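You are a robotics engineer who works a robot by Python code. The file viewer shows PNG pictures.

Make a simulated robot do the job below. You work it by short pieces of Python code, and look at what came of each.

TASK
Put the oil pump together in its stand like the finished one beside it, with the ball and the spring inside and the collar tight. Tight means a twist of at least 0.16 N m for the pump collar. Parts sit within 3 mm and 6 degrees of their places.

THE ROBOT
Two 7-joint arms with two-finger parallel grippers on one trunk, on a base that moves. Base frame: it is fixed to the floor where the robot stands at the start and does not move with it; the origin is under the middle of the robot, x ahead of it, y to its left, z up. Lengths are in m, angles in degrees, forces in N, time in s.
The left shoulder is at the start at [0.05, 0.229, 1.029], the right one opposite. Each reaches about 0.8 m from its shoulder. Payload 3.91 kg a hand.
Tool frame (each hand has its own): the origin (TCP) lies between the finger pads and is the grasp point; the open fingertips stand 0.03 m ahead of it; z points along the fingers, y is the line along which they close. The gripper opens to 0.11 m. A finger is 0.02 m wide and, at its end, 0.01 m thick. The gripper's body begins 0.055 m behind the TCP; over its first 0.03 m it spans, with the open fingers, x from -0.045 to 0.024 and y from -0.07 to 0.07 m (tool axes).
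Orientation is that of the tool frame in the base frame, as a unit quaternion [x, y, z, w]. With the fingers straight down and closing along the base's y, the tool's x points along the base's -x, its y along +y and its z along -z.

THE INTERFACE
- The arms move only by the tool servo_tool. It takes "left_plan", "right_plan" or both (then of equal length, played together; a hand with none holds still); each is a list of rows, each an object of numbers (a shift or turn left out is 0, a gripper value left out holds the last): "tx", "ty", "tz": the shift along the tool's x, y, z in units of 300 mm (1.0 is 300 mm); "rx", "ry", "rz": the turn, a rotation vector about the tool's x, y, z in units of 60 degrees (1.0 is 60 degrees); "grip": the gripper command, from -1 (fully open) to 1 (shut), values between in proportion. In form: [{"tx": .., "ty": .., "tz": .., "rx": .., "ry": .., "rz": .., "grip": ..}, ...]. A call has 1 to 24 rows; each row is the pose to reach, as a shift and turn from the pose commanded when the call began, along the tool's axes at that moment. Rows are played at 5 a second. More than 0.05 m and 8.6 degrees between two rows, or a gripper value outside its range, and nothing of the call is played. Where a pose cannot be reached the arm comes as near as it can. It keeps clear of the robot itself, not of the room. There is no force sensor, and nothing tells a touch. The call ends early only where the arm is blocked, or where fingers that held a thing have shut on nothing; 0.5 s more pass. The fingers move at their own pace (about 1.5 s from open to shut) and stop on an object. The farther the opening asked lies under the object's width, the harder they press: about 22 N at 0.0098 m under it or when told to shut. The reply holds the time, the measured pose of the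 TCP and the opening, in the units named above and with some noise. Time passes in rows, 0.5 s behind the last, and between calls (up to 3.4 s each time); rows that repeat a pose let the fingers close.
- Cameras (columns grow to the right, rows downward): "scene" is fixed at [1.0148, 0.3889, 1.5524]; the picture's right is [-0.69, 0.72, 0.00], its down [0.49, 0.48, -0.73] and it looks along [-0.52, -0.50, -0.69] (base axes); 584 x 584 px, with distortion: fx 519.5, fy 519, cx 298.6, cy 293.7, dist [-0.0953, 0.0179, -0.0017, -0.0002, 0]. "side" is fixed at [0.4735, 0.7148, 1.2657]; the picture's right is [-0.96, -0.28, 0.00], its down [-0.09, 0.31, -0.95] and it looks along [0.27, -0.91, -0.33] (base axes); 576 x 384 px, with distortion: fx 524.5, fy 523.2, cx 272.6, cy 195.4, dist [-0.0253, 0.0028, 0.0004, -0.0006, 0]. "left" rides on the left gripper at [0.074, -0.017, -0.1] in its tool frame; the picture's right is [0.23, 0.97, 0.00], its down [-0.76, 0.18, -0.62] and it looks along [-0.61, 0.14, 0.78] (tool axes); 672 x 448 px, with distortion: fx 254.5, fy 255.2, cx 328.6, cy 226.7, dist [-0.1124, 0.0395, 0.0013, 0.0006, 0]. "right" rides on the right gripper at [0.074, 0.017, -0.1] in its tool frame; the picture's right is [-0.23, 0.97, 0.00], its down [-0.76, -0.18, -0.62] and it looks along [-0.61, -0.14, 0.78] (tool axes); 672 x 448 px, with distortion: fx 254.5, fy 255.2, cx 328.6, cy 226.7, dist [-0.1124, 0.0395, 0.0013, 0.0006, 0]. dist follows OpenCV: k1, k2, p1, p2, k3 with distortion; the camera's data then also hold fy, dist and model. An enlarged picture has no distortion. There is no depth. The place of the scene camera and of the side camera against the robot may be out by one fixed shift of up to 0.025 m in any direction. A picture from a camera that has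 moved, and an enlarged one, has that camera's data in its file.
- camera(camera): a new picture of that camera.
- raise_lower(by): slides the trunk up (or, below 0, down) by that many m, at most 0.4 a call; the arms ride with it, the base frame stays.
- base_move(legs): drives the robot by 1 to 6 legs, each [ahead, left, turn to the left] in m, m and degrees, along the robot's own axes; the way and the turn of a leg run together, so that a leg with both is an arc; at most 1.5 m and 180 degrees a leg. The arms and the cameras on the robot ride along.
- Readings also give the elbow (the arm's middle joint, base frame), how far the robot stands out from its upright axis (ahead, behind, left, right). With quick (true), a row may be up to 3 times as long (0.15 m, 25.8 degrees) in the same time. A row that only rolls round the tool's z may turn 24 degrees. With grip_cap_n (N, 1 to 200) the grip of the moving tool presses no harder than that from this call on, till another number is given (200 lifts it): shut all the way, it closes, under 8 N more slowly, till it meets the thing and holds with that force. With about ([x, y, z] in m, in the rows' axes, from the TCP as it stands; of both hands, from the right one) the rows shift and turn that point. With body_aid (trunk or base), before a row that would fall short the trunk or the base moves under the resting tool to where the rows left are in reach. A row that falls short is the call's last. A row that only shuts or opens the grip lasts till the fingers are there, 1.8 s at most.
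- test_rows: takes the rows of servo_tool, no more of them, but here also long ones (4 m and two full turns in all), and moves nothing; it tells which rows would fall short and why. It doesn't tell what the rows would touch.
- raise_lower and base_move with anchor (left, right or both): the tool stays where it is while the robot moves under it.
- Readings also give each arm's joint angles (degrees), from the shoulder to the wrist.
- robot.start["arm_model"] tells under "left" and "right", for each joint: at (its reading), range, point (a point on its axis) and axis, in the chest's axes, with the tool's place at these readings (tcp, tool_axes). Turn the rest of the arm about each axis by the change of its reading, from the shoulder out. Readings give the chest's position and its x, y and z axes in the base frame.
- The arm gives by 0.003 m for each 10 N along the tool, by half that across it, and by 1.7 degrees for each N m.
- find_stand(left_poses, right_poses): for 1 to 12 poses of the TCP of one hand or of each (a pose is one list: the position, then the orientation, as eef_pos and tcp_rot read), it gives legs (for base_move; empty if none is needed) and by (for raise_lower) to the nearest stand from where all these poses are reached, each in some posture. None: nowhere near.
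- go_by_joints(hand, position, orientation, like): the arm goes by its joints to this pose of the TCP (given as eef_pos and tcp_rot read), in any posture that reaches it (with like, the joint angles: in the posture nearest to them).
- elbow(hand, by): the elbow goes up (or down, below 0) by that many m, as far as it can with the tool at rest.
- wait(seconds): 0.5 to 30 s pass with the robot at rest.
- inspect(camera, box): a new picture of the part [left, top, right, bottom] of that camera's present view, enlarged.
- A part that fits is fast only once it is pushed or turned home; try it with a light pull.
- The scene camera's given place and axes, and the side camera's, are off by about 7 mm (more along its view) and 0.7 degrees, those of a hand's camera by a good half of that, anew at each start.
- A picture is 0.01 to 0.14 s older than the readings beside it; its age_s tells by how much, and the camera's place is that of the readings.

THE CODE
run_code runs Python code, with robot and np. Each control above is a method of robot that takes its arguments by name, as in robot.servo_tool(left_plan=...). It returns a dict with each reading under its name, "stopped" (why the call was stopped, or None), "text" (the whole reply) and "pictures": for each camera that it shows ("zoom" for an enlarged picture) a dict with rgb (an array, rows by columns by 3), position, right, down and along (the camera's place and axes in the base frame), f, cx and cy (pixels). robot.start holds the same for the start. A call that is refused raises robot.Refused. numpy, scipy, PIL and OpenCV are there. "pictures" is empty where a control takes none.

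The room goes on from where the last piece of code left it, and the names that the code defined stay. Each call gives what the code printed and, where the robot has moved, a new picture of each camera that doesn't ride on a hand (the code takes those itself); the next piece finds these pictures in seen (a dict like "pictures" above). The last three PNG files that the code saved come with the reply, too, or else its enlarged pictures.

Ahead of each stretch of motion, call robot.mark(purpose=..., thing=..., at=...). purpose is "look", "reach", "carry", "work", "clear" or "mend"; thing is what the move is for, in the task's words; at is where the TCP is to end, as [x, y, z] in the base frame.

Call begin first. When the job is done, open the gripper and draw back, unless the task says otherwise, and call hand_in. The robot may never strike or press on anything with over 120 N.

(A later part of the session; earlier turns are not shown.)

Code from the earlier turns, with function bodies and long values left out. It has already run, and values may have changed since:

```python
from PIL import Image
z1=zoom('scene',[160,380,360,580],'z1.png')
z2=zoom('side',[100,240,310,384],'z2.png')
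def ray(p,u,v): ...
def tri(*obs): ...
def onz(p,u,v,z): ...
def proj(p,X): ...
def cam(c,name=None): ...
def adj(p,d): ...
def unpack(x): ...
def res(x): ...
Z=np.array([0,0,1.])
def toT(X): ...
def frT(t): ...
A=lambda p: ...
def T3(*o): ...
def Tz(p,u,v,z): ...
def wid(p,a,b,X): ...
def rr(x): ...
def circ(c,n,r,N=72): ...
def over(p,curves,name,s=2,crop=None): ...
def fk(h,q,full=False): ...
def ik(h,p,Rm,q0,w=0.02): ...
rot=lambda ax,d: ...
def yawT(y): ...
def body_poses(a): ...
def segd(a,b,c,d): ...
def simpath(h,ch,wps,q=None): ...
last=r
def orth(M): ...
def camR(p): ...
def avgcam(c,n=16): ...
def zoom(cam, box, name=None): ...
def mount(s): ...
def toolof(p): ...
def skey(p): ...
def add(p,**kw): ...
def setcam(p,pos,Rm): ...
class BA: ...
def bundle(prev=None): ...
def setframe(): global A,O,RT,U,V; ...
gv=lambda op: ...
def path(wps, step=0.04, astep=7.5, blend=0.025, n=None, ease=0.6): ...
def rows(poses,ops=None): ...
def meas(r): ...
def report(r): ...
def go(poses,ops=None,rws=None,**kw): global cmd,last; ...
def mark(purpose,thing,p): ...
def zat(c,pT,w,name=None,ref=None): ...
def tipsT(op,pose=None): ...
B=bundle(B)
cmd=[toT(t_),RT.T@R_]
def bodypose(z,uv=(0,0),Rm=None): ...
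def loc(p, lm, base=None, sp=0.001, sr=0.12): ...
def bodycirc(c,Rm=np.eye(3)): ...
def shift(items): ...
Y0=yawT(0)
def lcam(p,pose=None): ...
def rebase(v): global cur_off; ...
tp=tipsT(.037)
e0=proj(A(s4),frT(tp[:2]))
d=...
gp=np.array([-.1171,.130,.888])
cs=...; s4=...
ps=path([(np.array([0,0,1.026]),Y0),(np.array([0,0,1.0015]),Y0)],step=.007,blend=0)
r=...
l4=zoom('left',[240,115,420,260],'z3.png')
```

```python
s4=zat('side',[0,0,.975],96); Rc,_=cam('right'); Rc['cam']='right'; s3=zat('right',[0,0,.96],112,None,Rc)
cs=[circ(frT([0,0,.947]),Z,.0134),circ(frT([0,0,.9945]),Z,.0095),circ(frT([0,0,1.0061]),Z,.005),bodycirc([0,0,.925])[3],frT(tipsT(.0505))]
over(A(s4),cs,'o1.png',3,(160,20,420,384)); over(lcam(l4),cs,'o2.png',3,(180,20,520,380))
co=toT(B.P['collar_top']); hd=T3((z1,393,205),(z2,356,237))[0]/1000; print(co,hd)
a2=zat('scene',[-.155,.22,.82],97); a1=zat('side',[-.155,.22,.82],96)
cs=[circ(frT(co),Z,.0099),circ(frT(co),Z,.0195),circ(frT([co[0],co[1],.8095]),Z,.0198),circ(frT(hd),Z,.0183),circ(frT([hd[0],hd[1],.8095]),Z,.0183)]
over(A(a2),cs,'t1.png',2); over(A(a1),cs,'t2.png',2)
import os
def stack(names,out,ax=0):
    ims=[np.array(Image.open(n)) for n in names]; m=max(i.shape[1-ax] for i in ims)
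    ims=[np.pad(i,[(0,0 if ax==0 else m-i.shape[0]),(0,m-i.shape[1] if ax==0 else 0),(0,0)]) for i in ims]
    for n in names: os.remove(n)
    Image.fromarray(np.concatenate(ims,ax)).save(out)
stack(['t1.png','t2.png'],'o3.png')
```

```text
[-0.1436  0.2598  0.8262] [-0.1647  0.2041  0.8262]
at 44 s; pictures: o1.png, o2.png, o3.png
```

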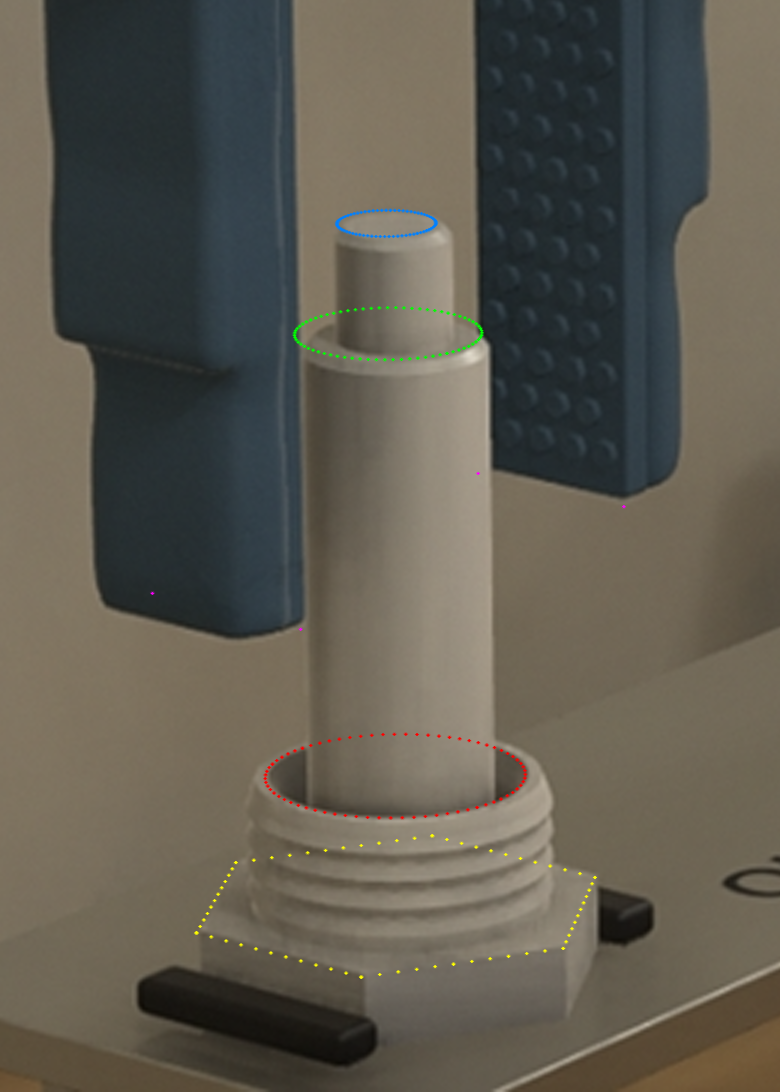

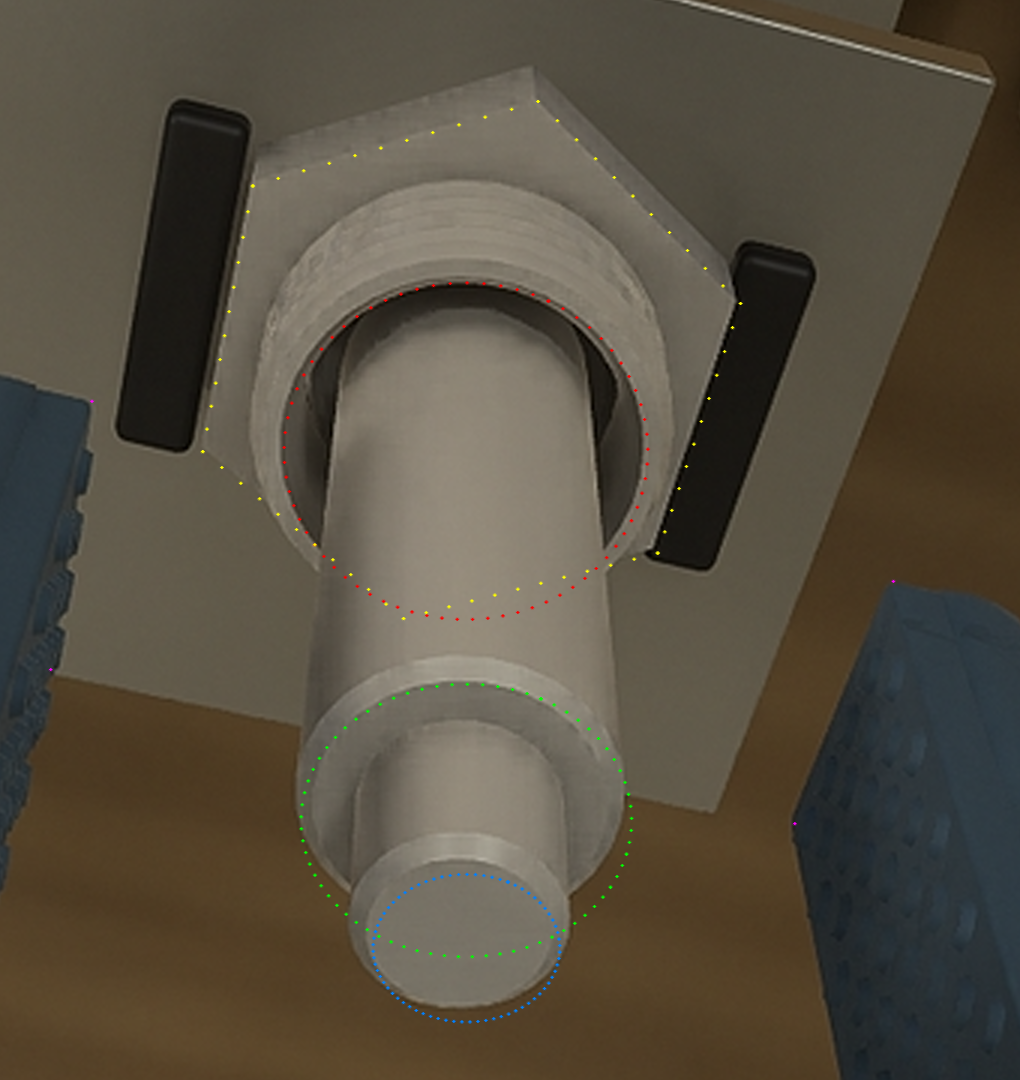

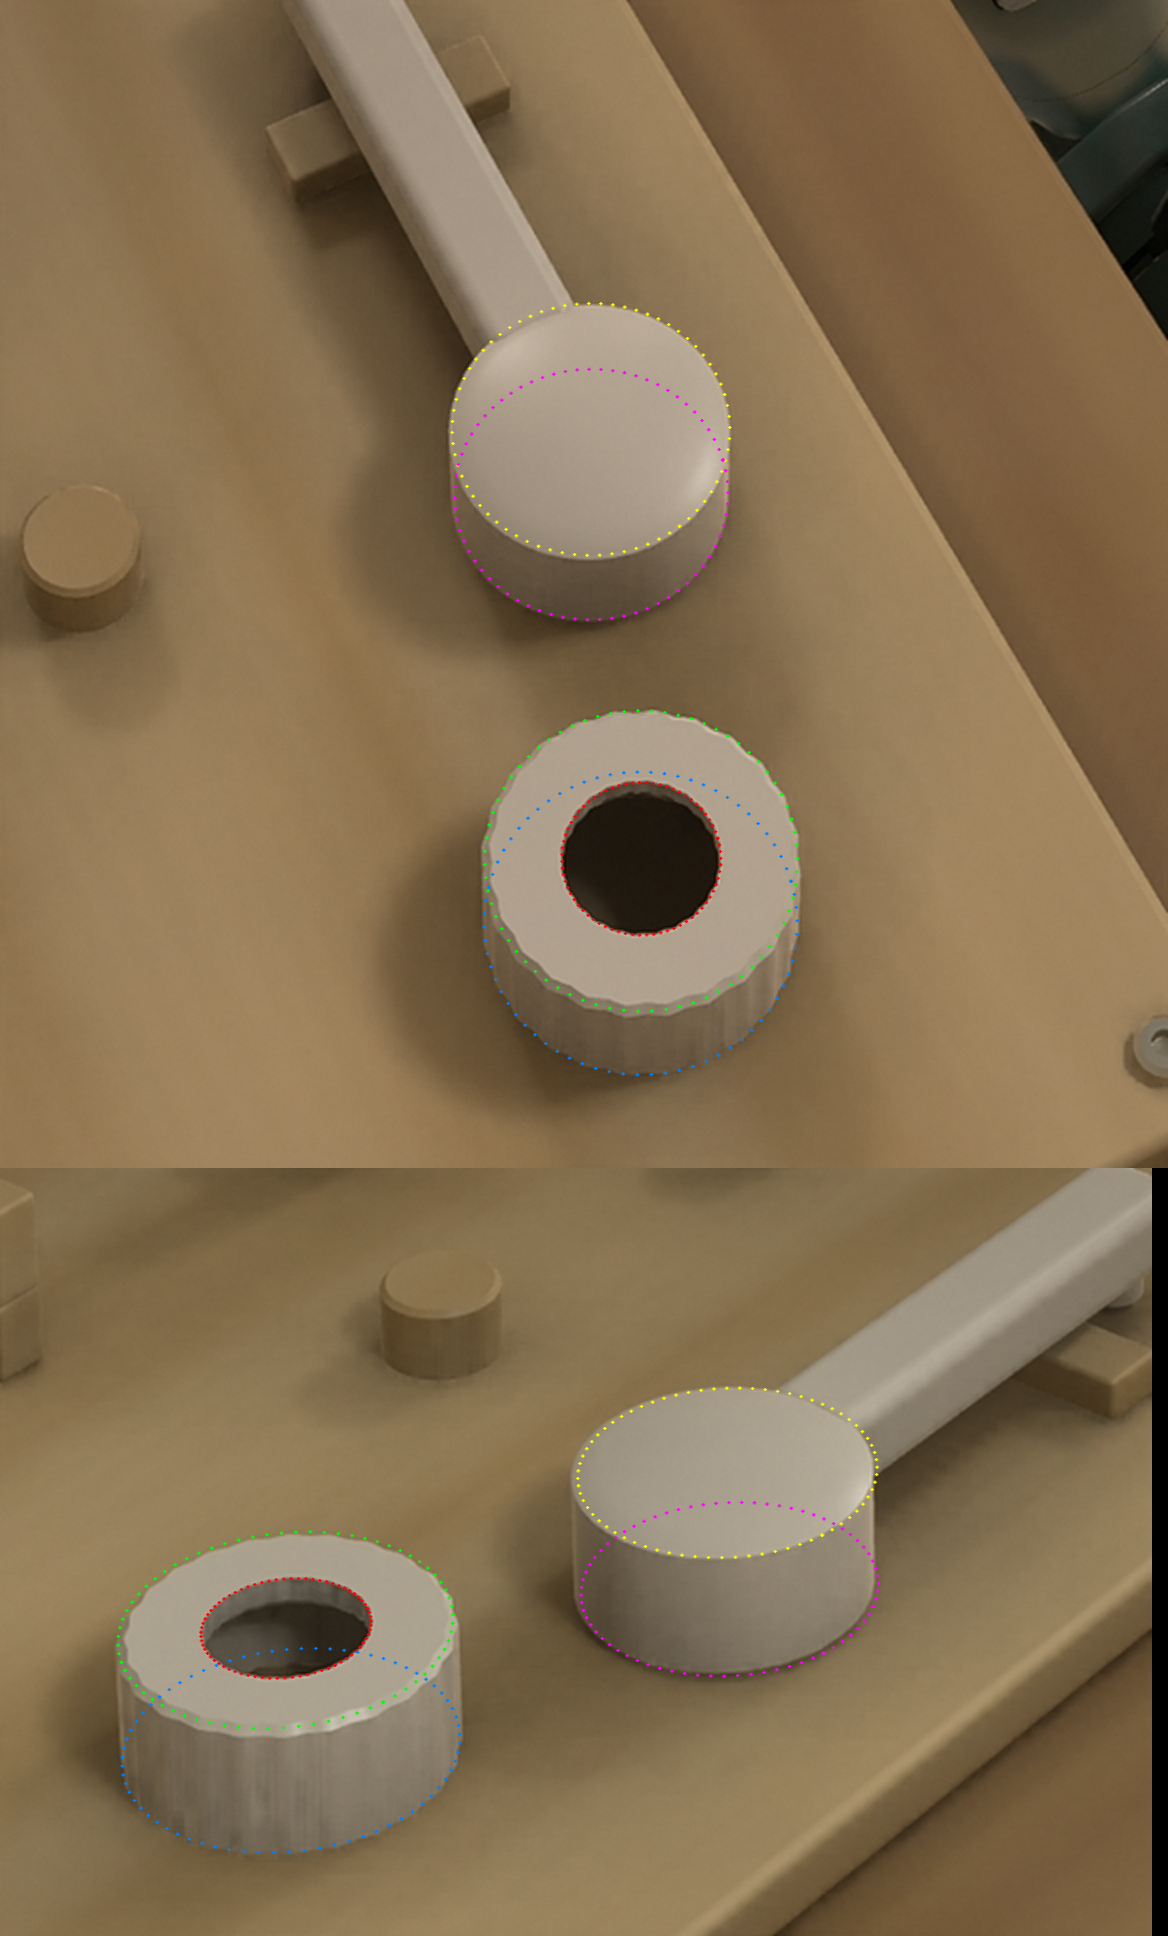

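```python
cmd[0]=cmd[0]+[0,0,.0008]
Y9=yawT(95); gc=np.array([co[0],co[1],.8425]); rebase(gc[1])
ps=path([(np.array([0,0,1.055]),Y0),(gc+[0,0,.10],yawT(80)),(gc+[0,0,.022],Y9)],blend=.02)
t=robot.test_rows(left_plan=rows(ps,.055))['text']; print(len(ps),t)
for p,_ in ps[:6]: print(np.round(p*1000))
assert t=='every row is in reach'
mark('reach','collar',gc)
r=go(ps,.055)
s4=zat('side',co,96); l4=zoom('left',[255,110,405,210]); s1=zat('scene',co,97)
cs=[circ(frT(co),Z,.0099),circ(frT(co),Z,.0195),frT(tipsT(r['left_opening']))]
over(lcam(l4),cs,'o1.png',2); over(A(s4),cs,'o2.png',2); over(A(s1),cs,'o3.png',3,(100,130,480,420))
```

```text
17 every row is in reach
[   0.   -1. 1021.]
[  -1.    1. 1047.]
[ -11.   19. 1047.]
[ -24.   43. 1036.]
[ -37.   66. 1026.]
[ -49.   89. 1016.]
stopped None | cmd [-143.6  259.8  864.5] meas-cmd [-0.7  1.1  0.9] [-0.03  0.16  0.03] open 0.0551 q [57.3, 70.8, -86.9, 115.5, 67.5, -69.9, 143.4] chest [0.3176, -0.0544, 1.2284] t 47.8
at 48 s; pictures: scene, side, o1.png, o2.png, o3.png
```

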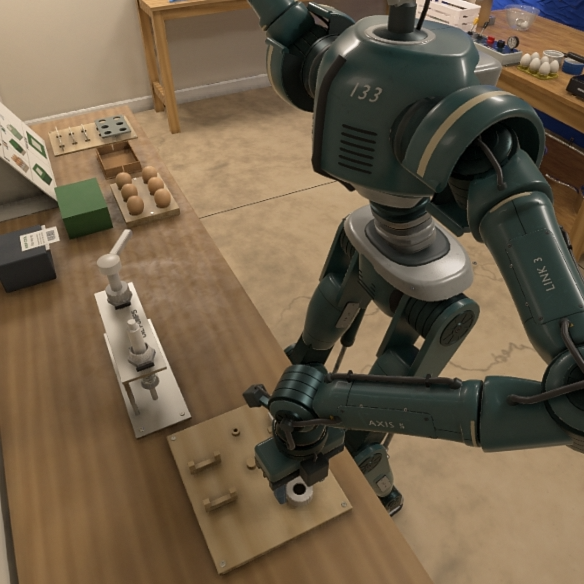

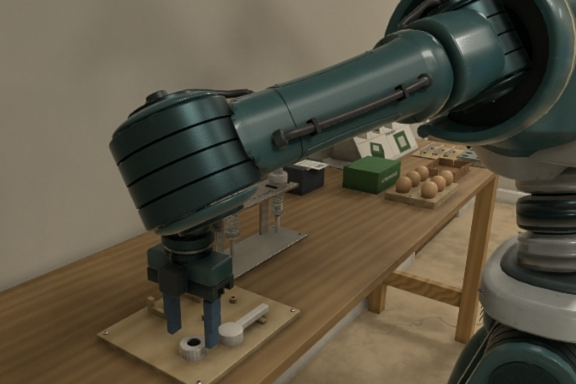

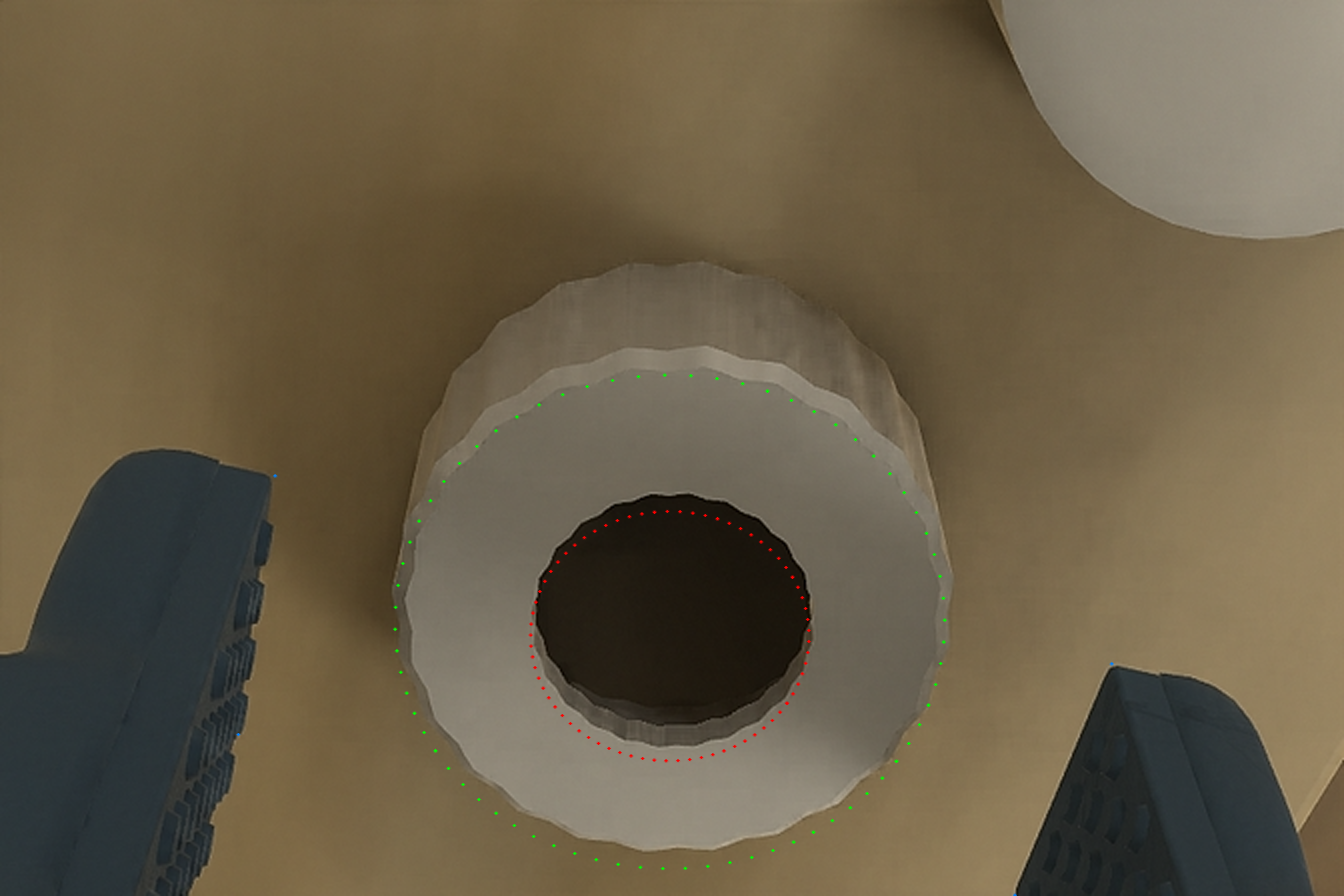

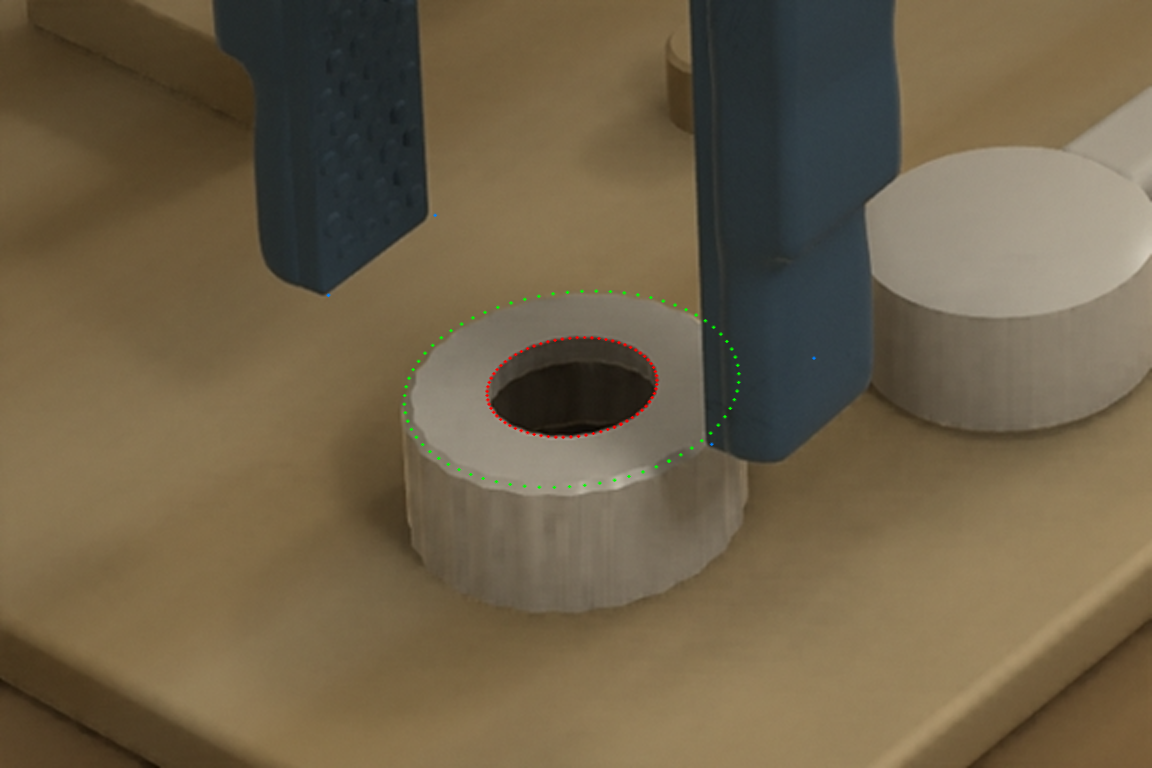

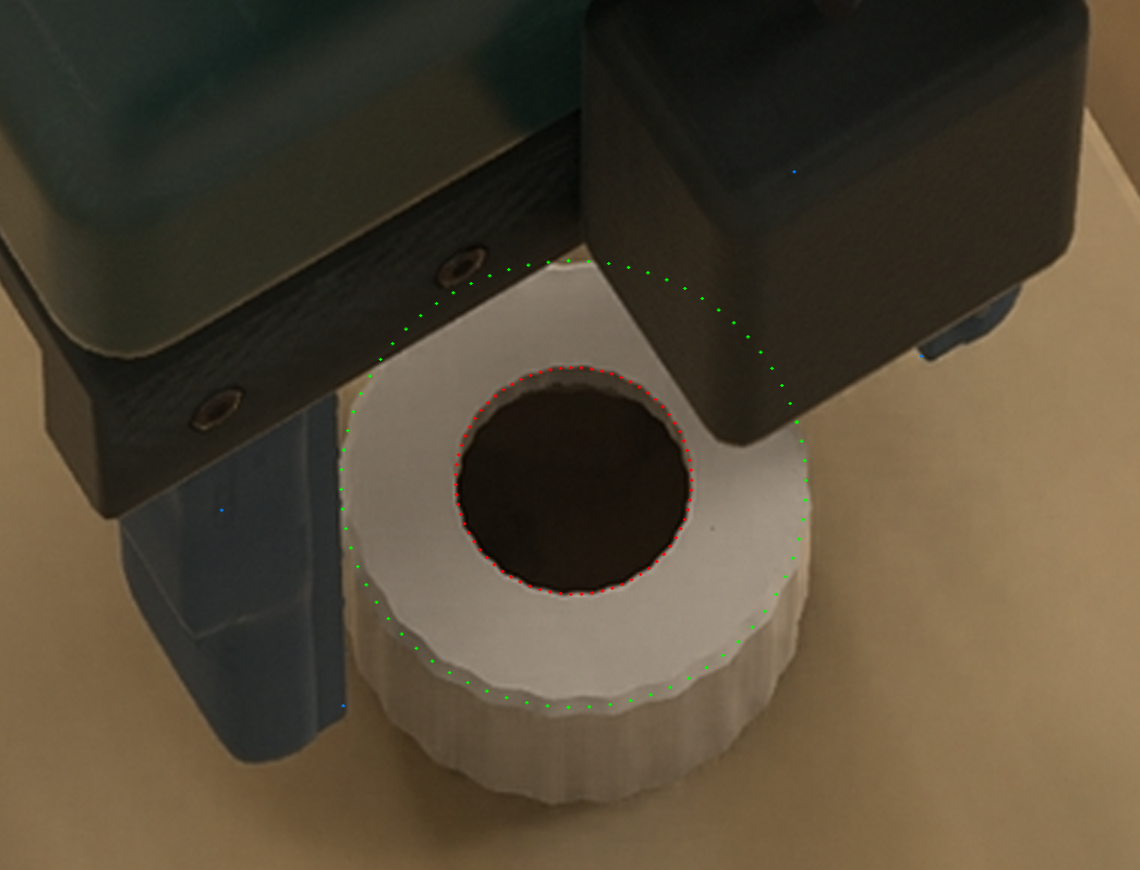

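```python
tp=tipsT(.0555)
d=shift([(A(s4),tp[0],-5/2,-.5/2),(A(s4),tp[1],-3/2,0),(A(s1),tp[1],4/3,9/3),(lcam(l4),co,-3.5/2,17/2)])
assert np.linalg.norm(d)<.003
cmd[0]=cmd[0]+d
mark('reach','collar',gc)
ps=path([(gc,Y9)],step=.012)
r=go(ps+[ps[-1]],[.055]*len(ps)+[0.0],grip_cap_n=12)
if 0.036<r['left_opening']<0.042:
    ts=np.array([-.0005,-.0005,1.0185]); rebase(0)
    mark('carry','collar',[0,0,.975])
    r=go(path([(gc+[0,0,.08],Y9),(np.array([-.035,.065,1.07]),Y9),(np.array([0,0,1.065]),Y9),(ts,Y9)],step=.03,blend=.016))
    s4=zat('side',[0,0,.975],96); l4=zoom('left',[262,150,396,250]); s1=zat('scene',[0,0,.985],97)
    ct=ts-[0,0,.0163]
    cs=[circ(frT(ct),Z,.0099),circ(frT(ct),Z,.0195),circ(frT([ct[0],ct[1],1.0056]),Z,.005),frT(tipsT(r['left_opening']))]
    over(lcam(l4),cs,'o1.png',2); over(A(s4),cs,'o2.png',3,(160,20,420,384)); over(A(s1),cs,'o3.png',3,(100,100,480,420))
```

```text
shift [-0.1   0.98  0.59] [-0.2  0.1 -1.3 -0.1  0.8 -0.8  0.2 -0.5]
stopped None | cmd [-143.6  259.8  842.5] meas-cmd [-2.1 -0.   1.1] [-0.06 -0.1  -0.13] open 0.0384 q [55.1, 69.0, -87.8, 113.1, 65.3, -67.5, 143.7] chest [0.3176, -0.0544, 1.2284] t 49.9
stopped None | cmd [  -0.5   -0.5 1018.5] meas-cmd [ 0.8 -1.6 -0.3] [-0.06 -0.1  -0.13] open 0.0384 q [79.8, 19.6, -79.5, 84.6, 79.7, -96.0, 158.4] chest [0.3172, -0.0526, 1.2311] t 54.2
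at 54 s; pictures: scene, side, o1.png, o2.png, o3.png
```

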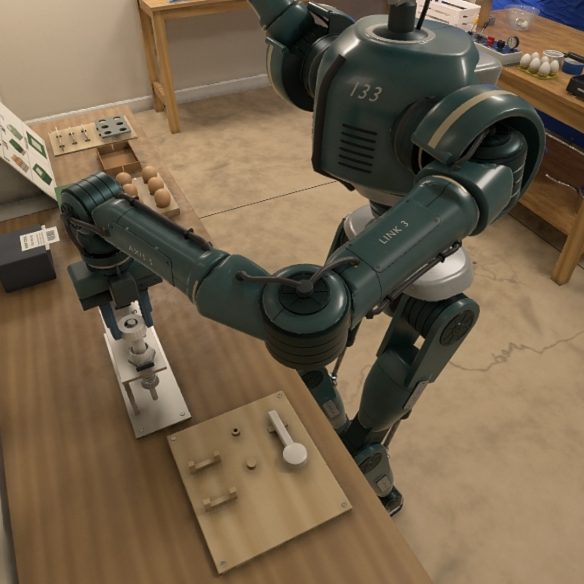

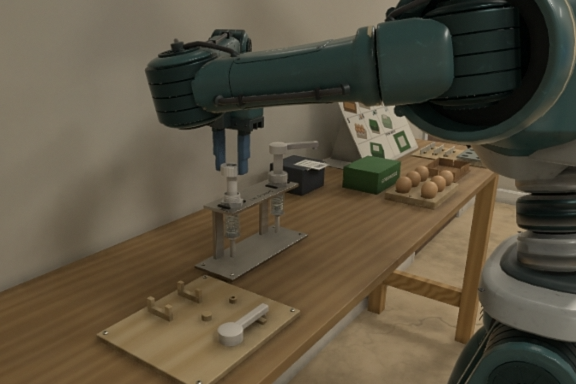

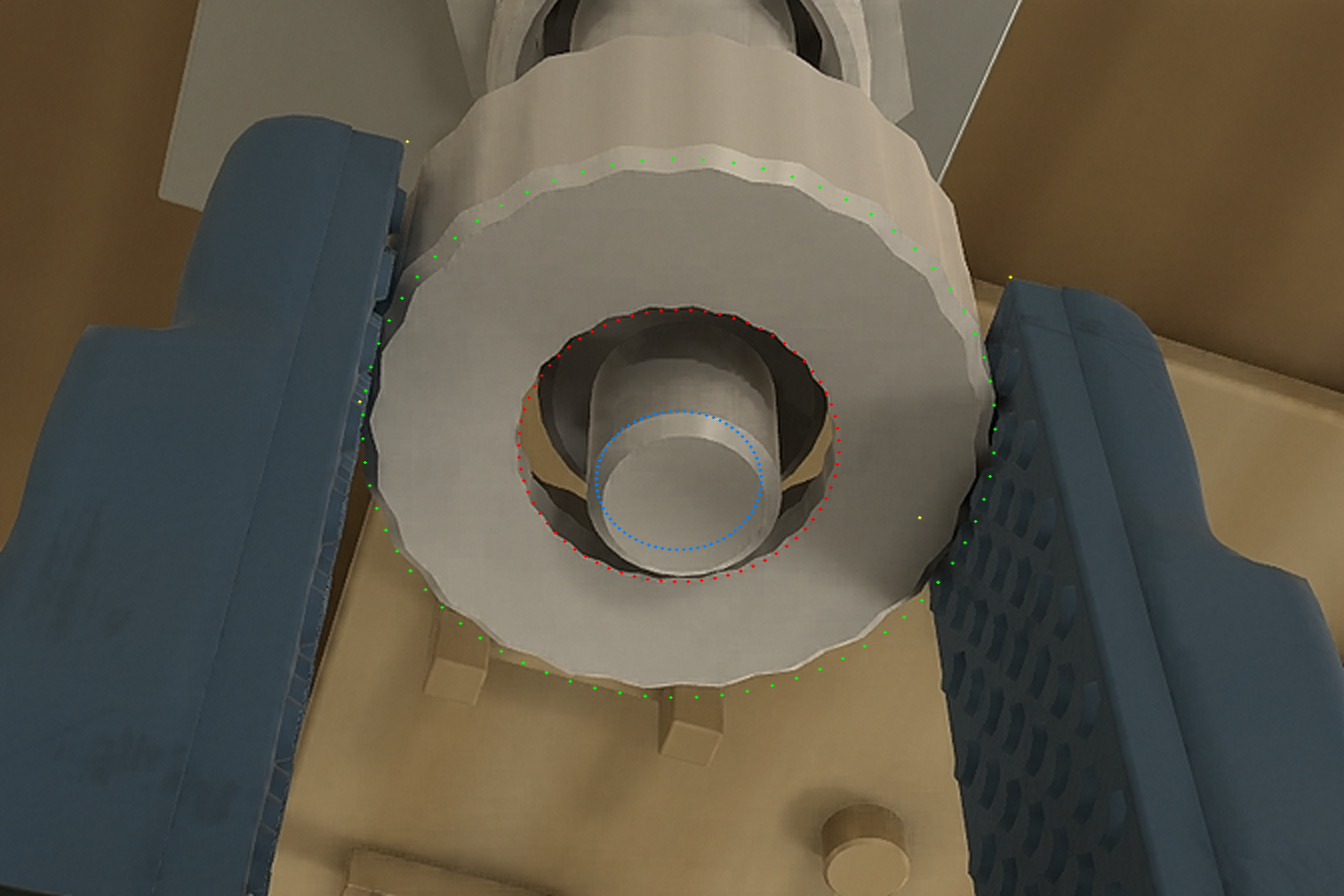

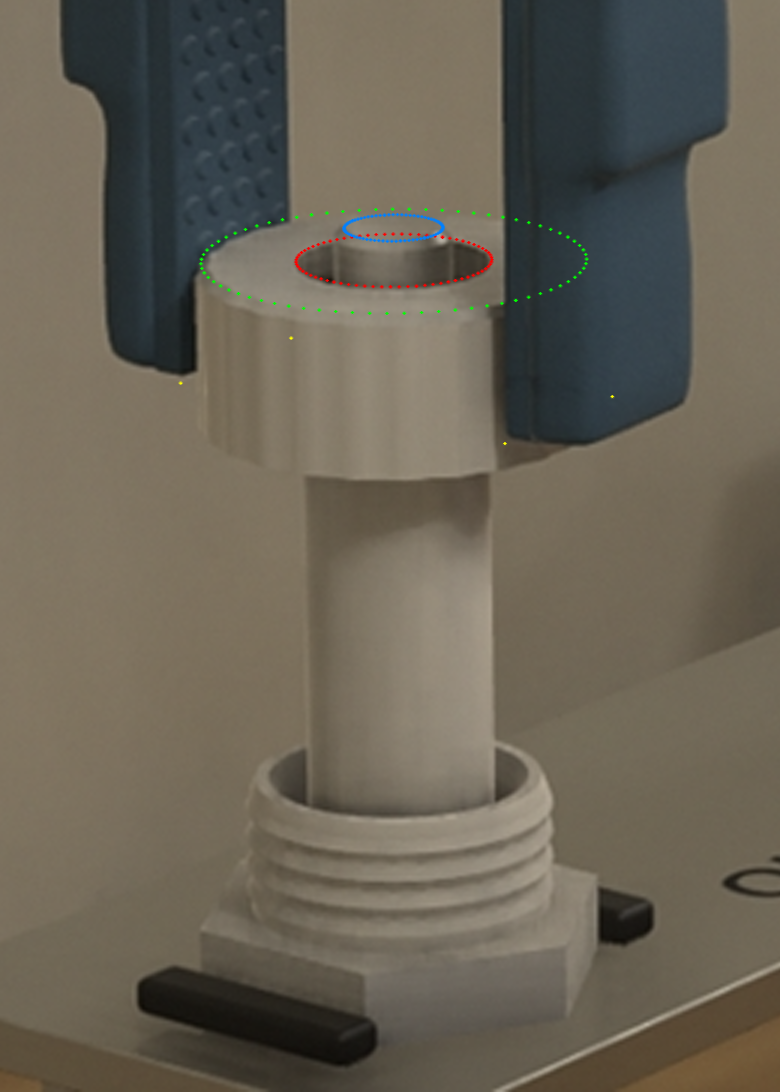

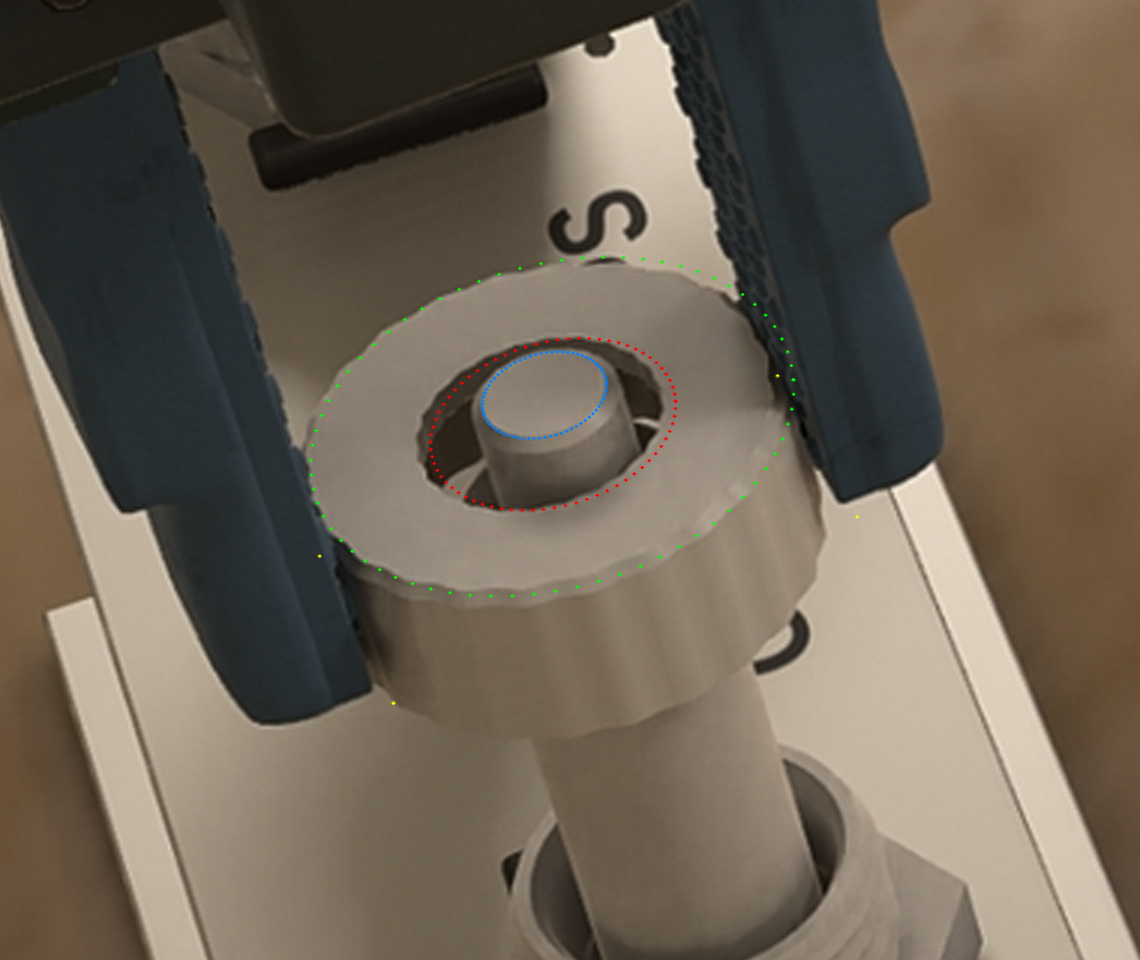

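```python
tp=tipsT(.0386)
dc=shift([(A(s4),ct,0,0),(A(s1),ct,-12/3,0)])
d=shift([(A(s4),tp[1],4/3,-7/3),(A(s4),tp[3],2/3,-7/3),(A(s1),tp[1],-21/3,-11/3),(A(s1),tp[3],-19/3,-12/3),(lcam(l4),[0,0,1.0056],-4/2,-25/2)])
cmd[0]=cmd[0]+d
ctool=cmd[1].T@(ct+dc-cmd[0]); print('collar top in tool',ctool*1000)
def colpose(uv,z,yaw):
    Rm=yawT(yaw); return (np.array([uv[0],uv[1],z])-Rm@ctool,Rm)
axis=np.array([-.0001,-.0003])
mark('carry','collar',colpose(axis,.959,95)[0])
ps=[colpose((-.0005,-.0005),z,95) for z in (1.0,.997,.9935,.989)]+[colpose(axis,z,95) for z in (.981,.972,.966,.9625,.960,.959)]
r=go(ps)
def colview(ct=None):
    global s4,l4,s1
    ct=cmd[0]+cmd[1]@ctool if ct is None else ct
    s4=zat('side',[0,0,.96],96); l4=zoom('left',[232,110,426,300]); s1=zat('scene',[0,0,.955],97)
    cs=[circ(frT(ct),Z,.0099),circ(frT(ct),Z,.0192),circ(frT(ct-[0,0,.0168]),Z,.0198),frT(tipsT(last['left_opening'])),bodycirc([axis[0],axis[1],.925])[3]]
    over(lcam(l4),cs,'o1.png',3,(150,0,520,400)); over(A(s4),cs,'o2.png',4,(180,130,400,340)); over(A(s1),cs,'o3.png',3,(130,170,480,450))
colview()
```

```text
shift [ 0.85 -0.94 -0.41] [-0.2  0.2  0.  -0.2]
shift [ 0.97 -1.77  0.24] [ 0.  -0.3  0.5 -0.3  1.2 -0.4  0.5  0.1 -1.  -0.3]
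collar top in tool [-0.8334  0.048  16.9428]
stopped None | cmd [  0.   -1.1 975.9] meas-cmd [-1.2  1.1  2.3] [-0.03 -0.25 -0.13] open 0.0384 q [75.8, 19.8, -81.2, 83.9, 76.2, -92.2, 157.7] chest [0.317, -0.0527, 1.2312] t 56.4
at 56 s; pictures: scene, side, o1.png, o2.png, o3.png
```

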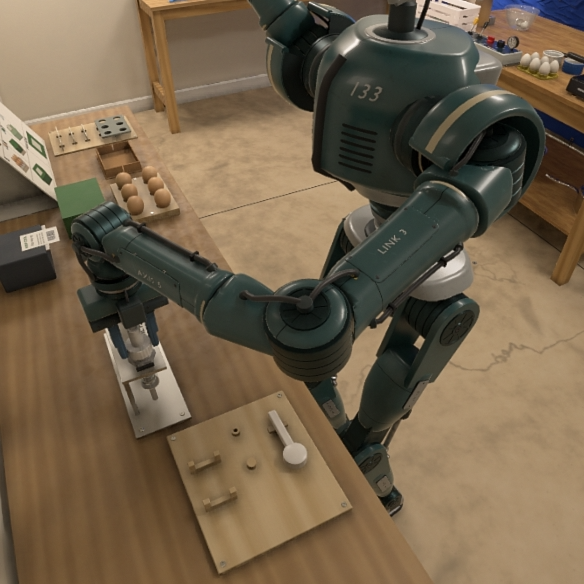

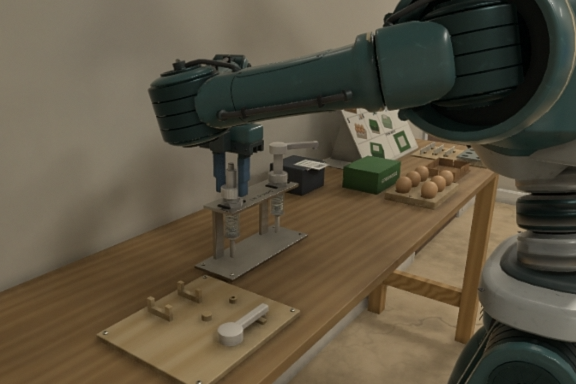

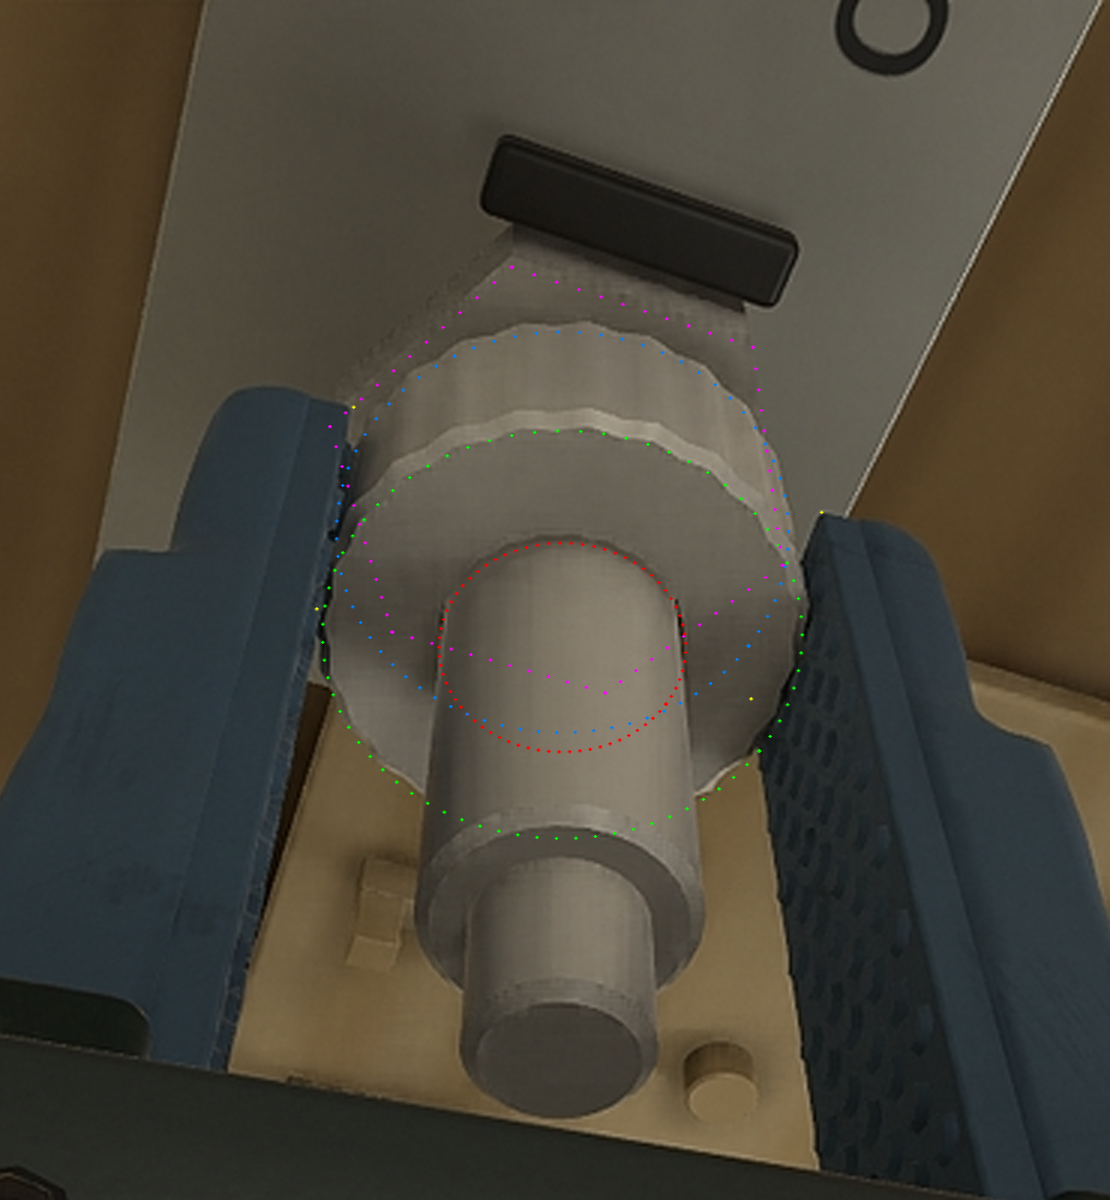

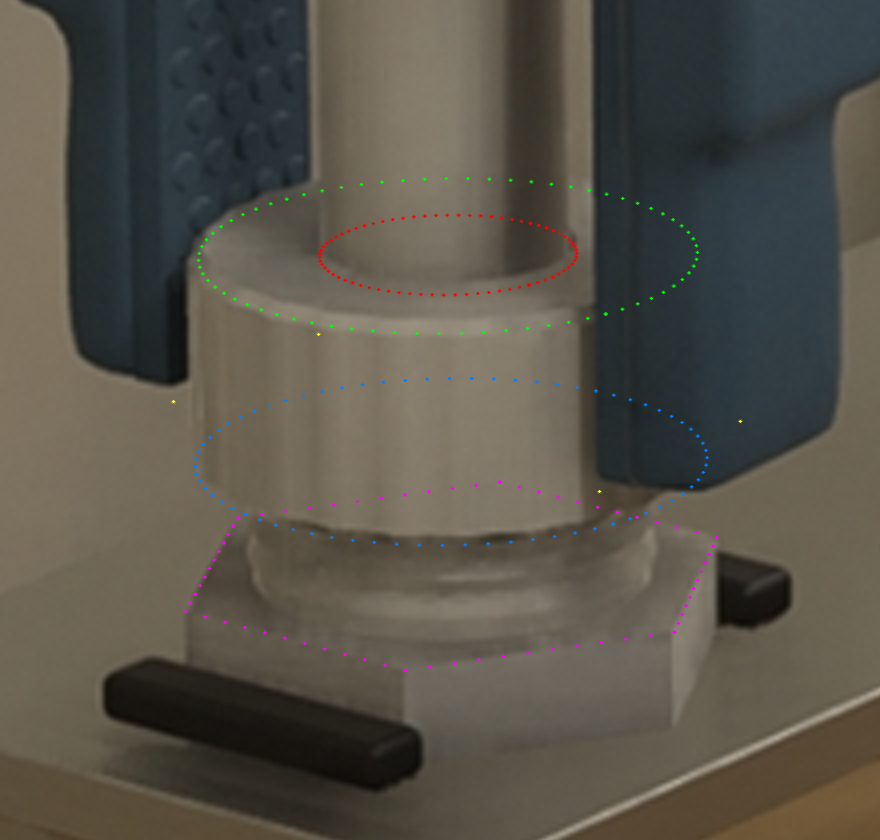

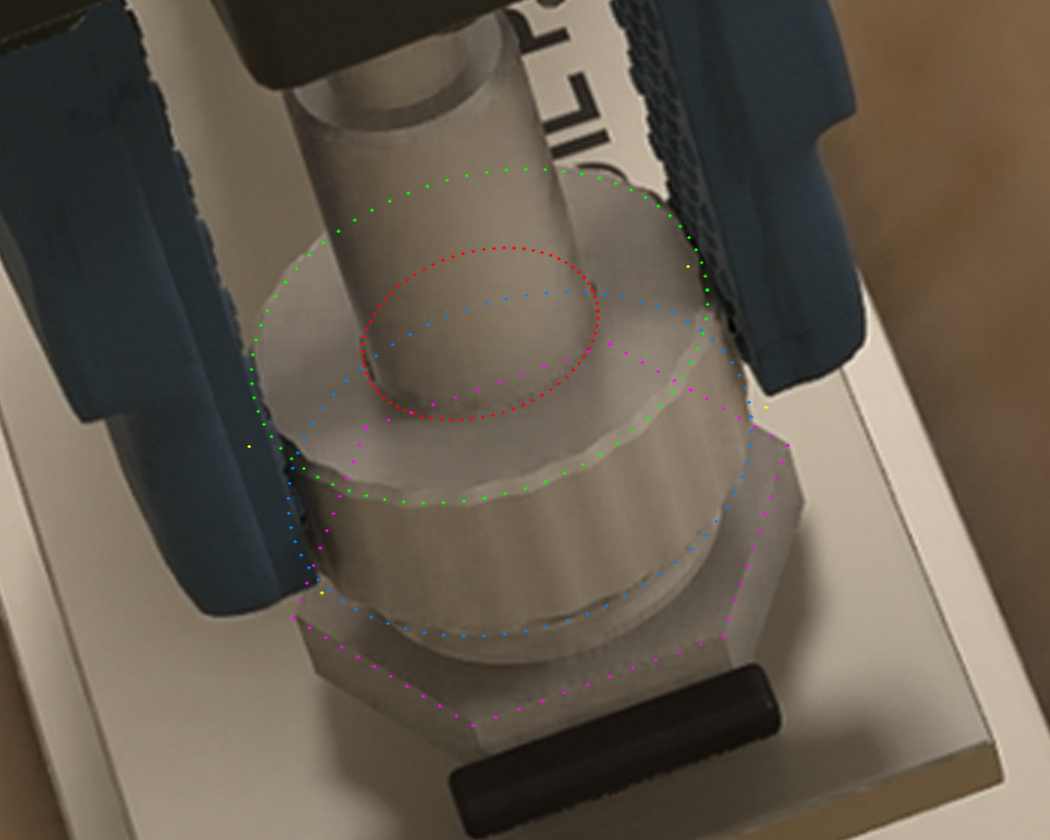

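```python
ctool=np.array([-.0004,0,.0172])
s4o,l4o,s1o=s4,l4,s1
pp=colpose(axis,.9565,95)
mark('work','collar',pp[0])
r=go([colpose(axis,.9575,95),pp])
colview(np.r_[axis,.9598])
```

```text
stopped None | cmd [ -0.1  -0.7 973.7] meas-cmd [-1.3  0.6  4.5] [-0.03 -0.25 -0.13] open 0.0384 q [75.7, 19.8, -81.2, 83.9, 76.1, -92.2, 157.7] chest [0.3168, -0.0527, 1.2312] t 56.9
at 57 s; pictures: scene, side, o1.png, o2.png, o3.png
```

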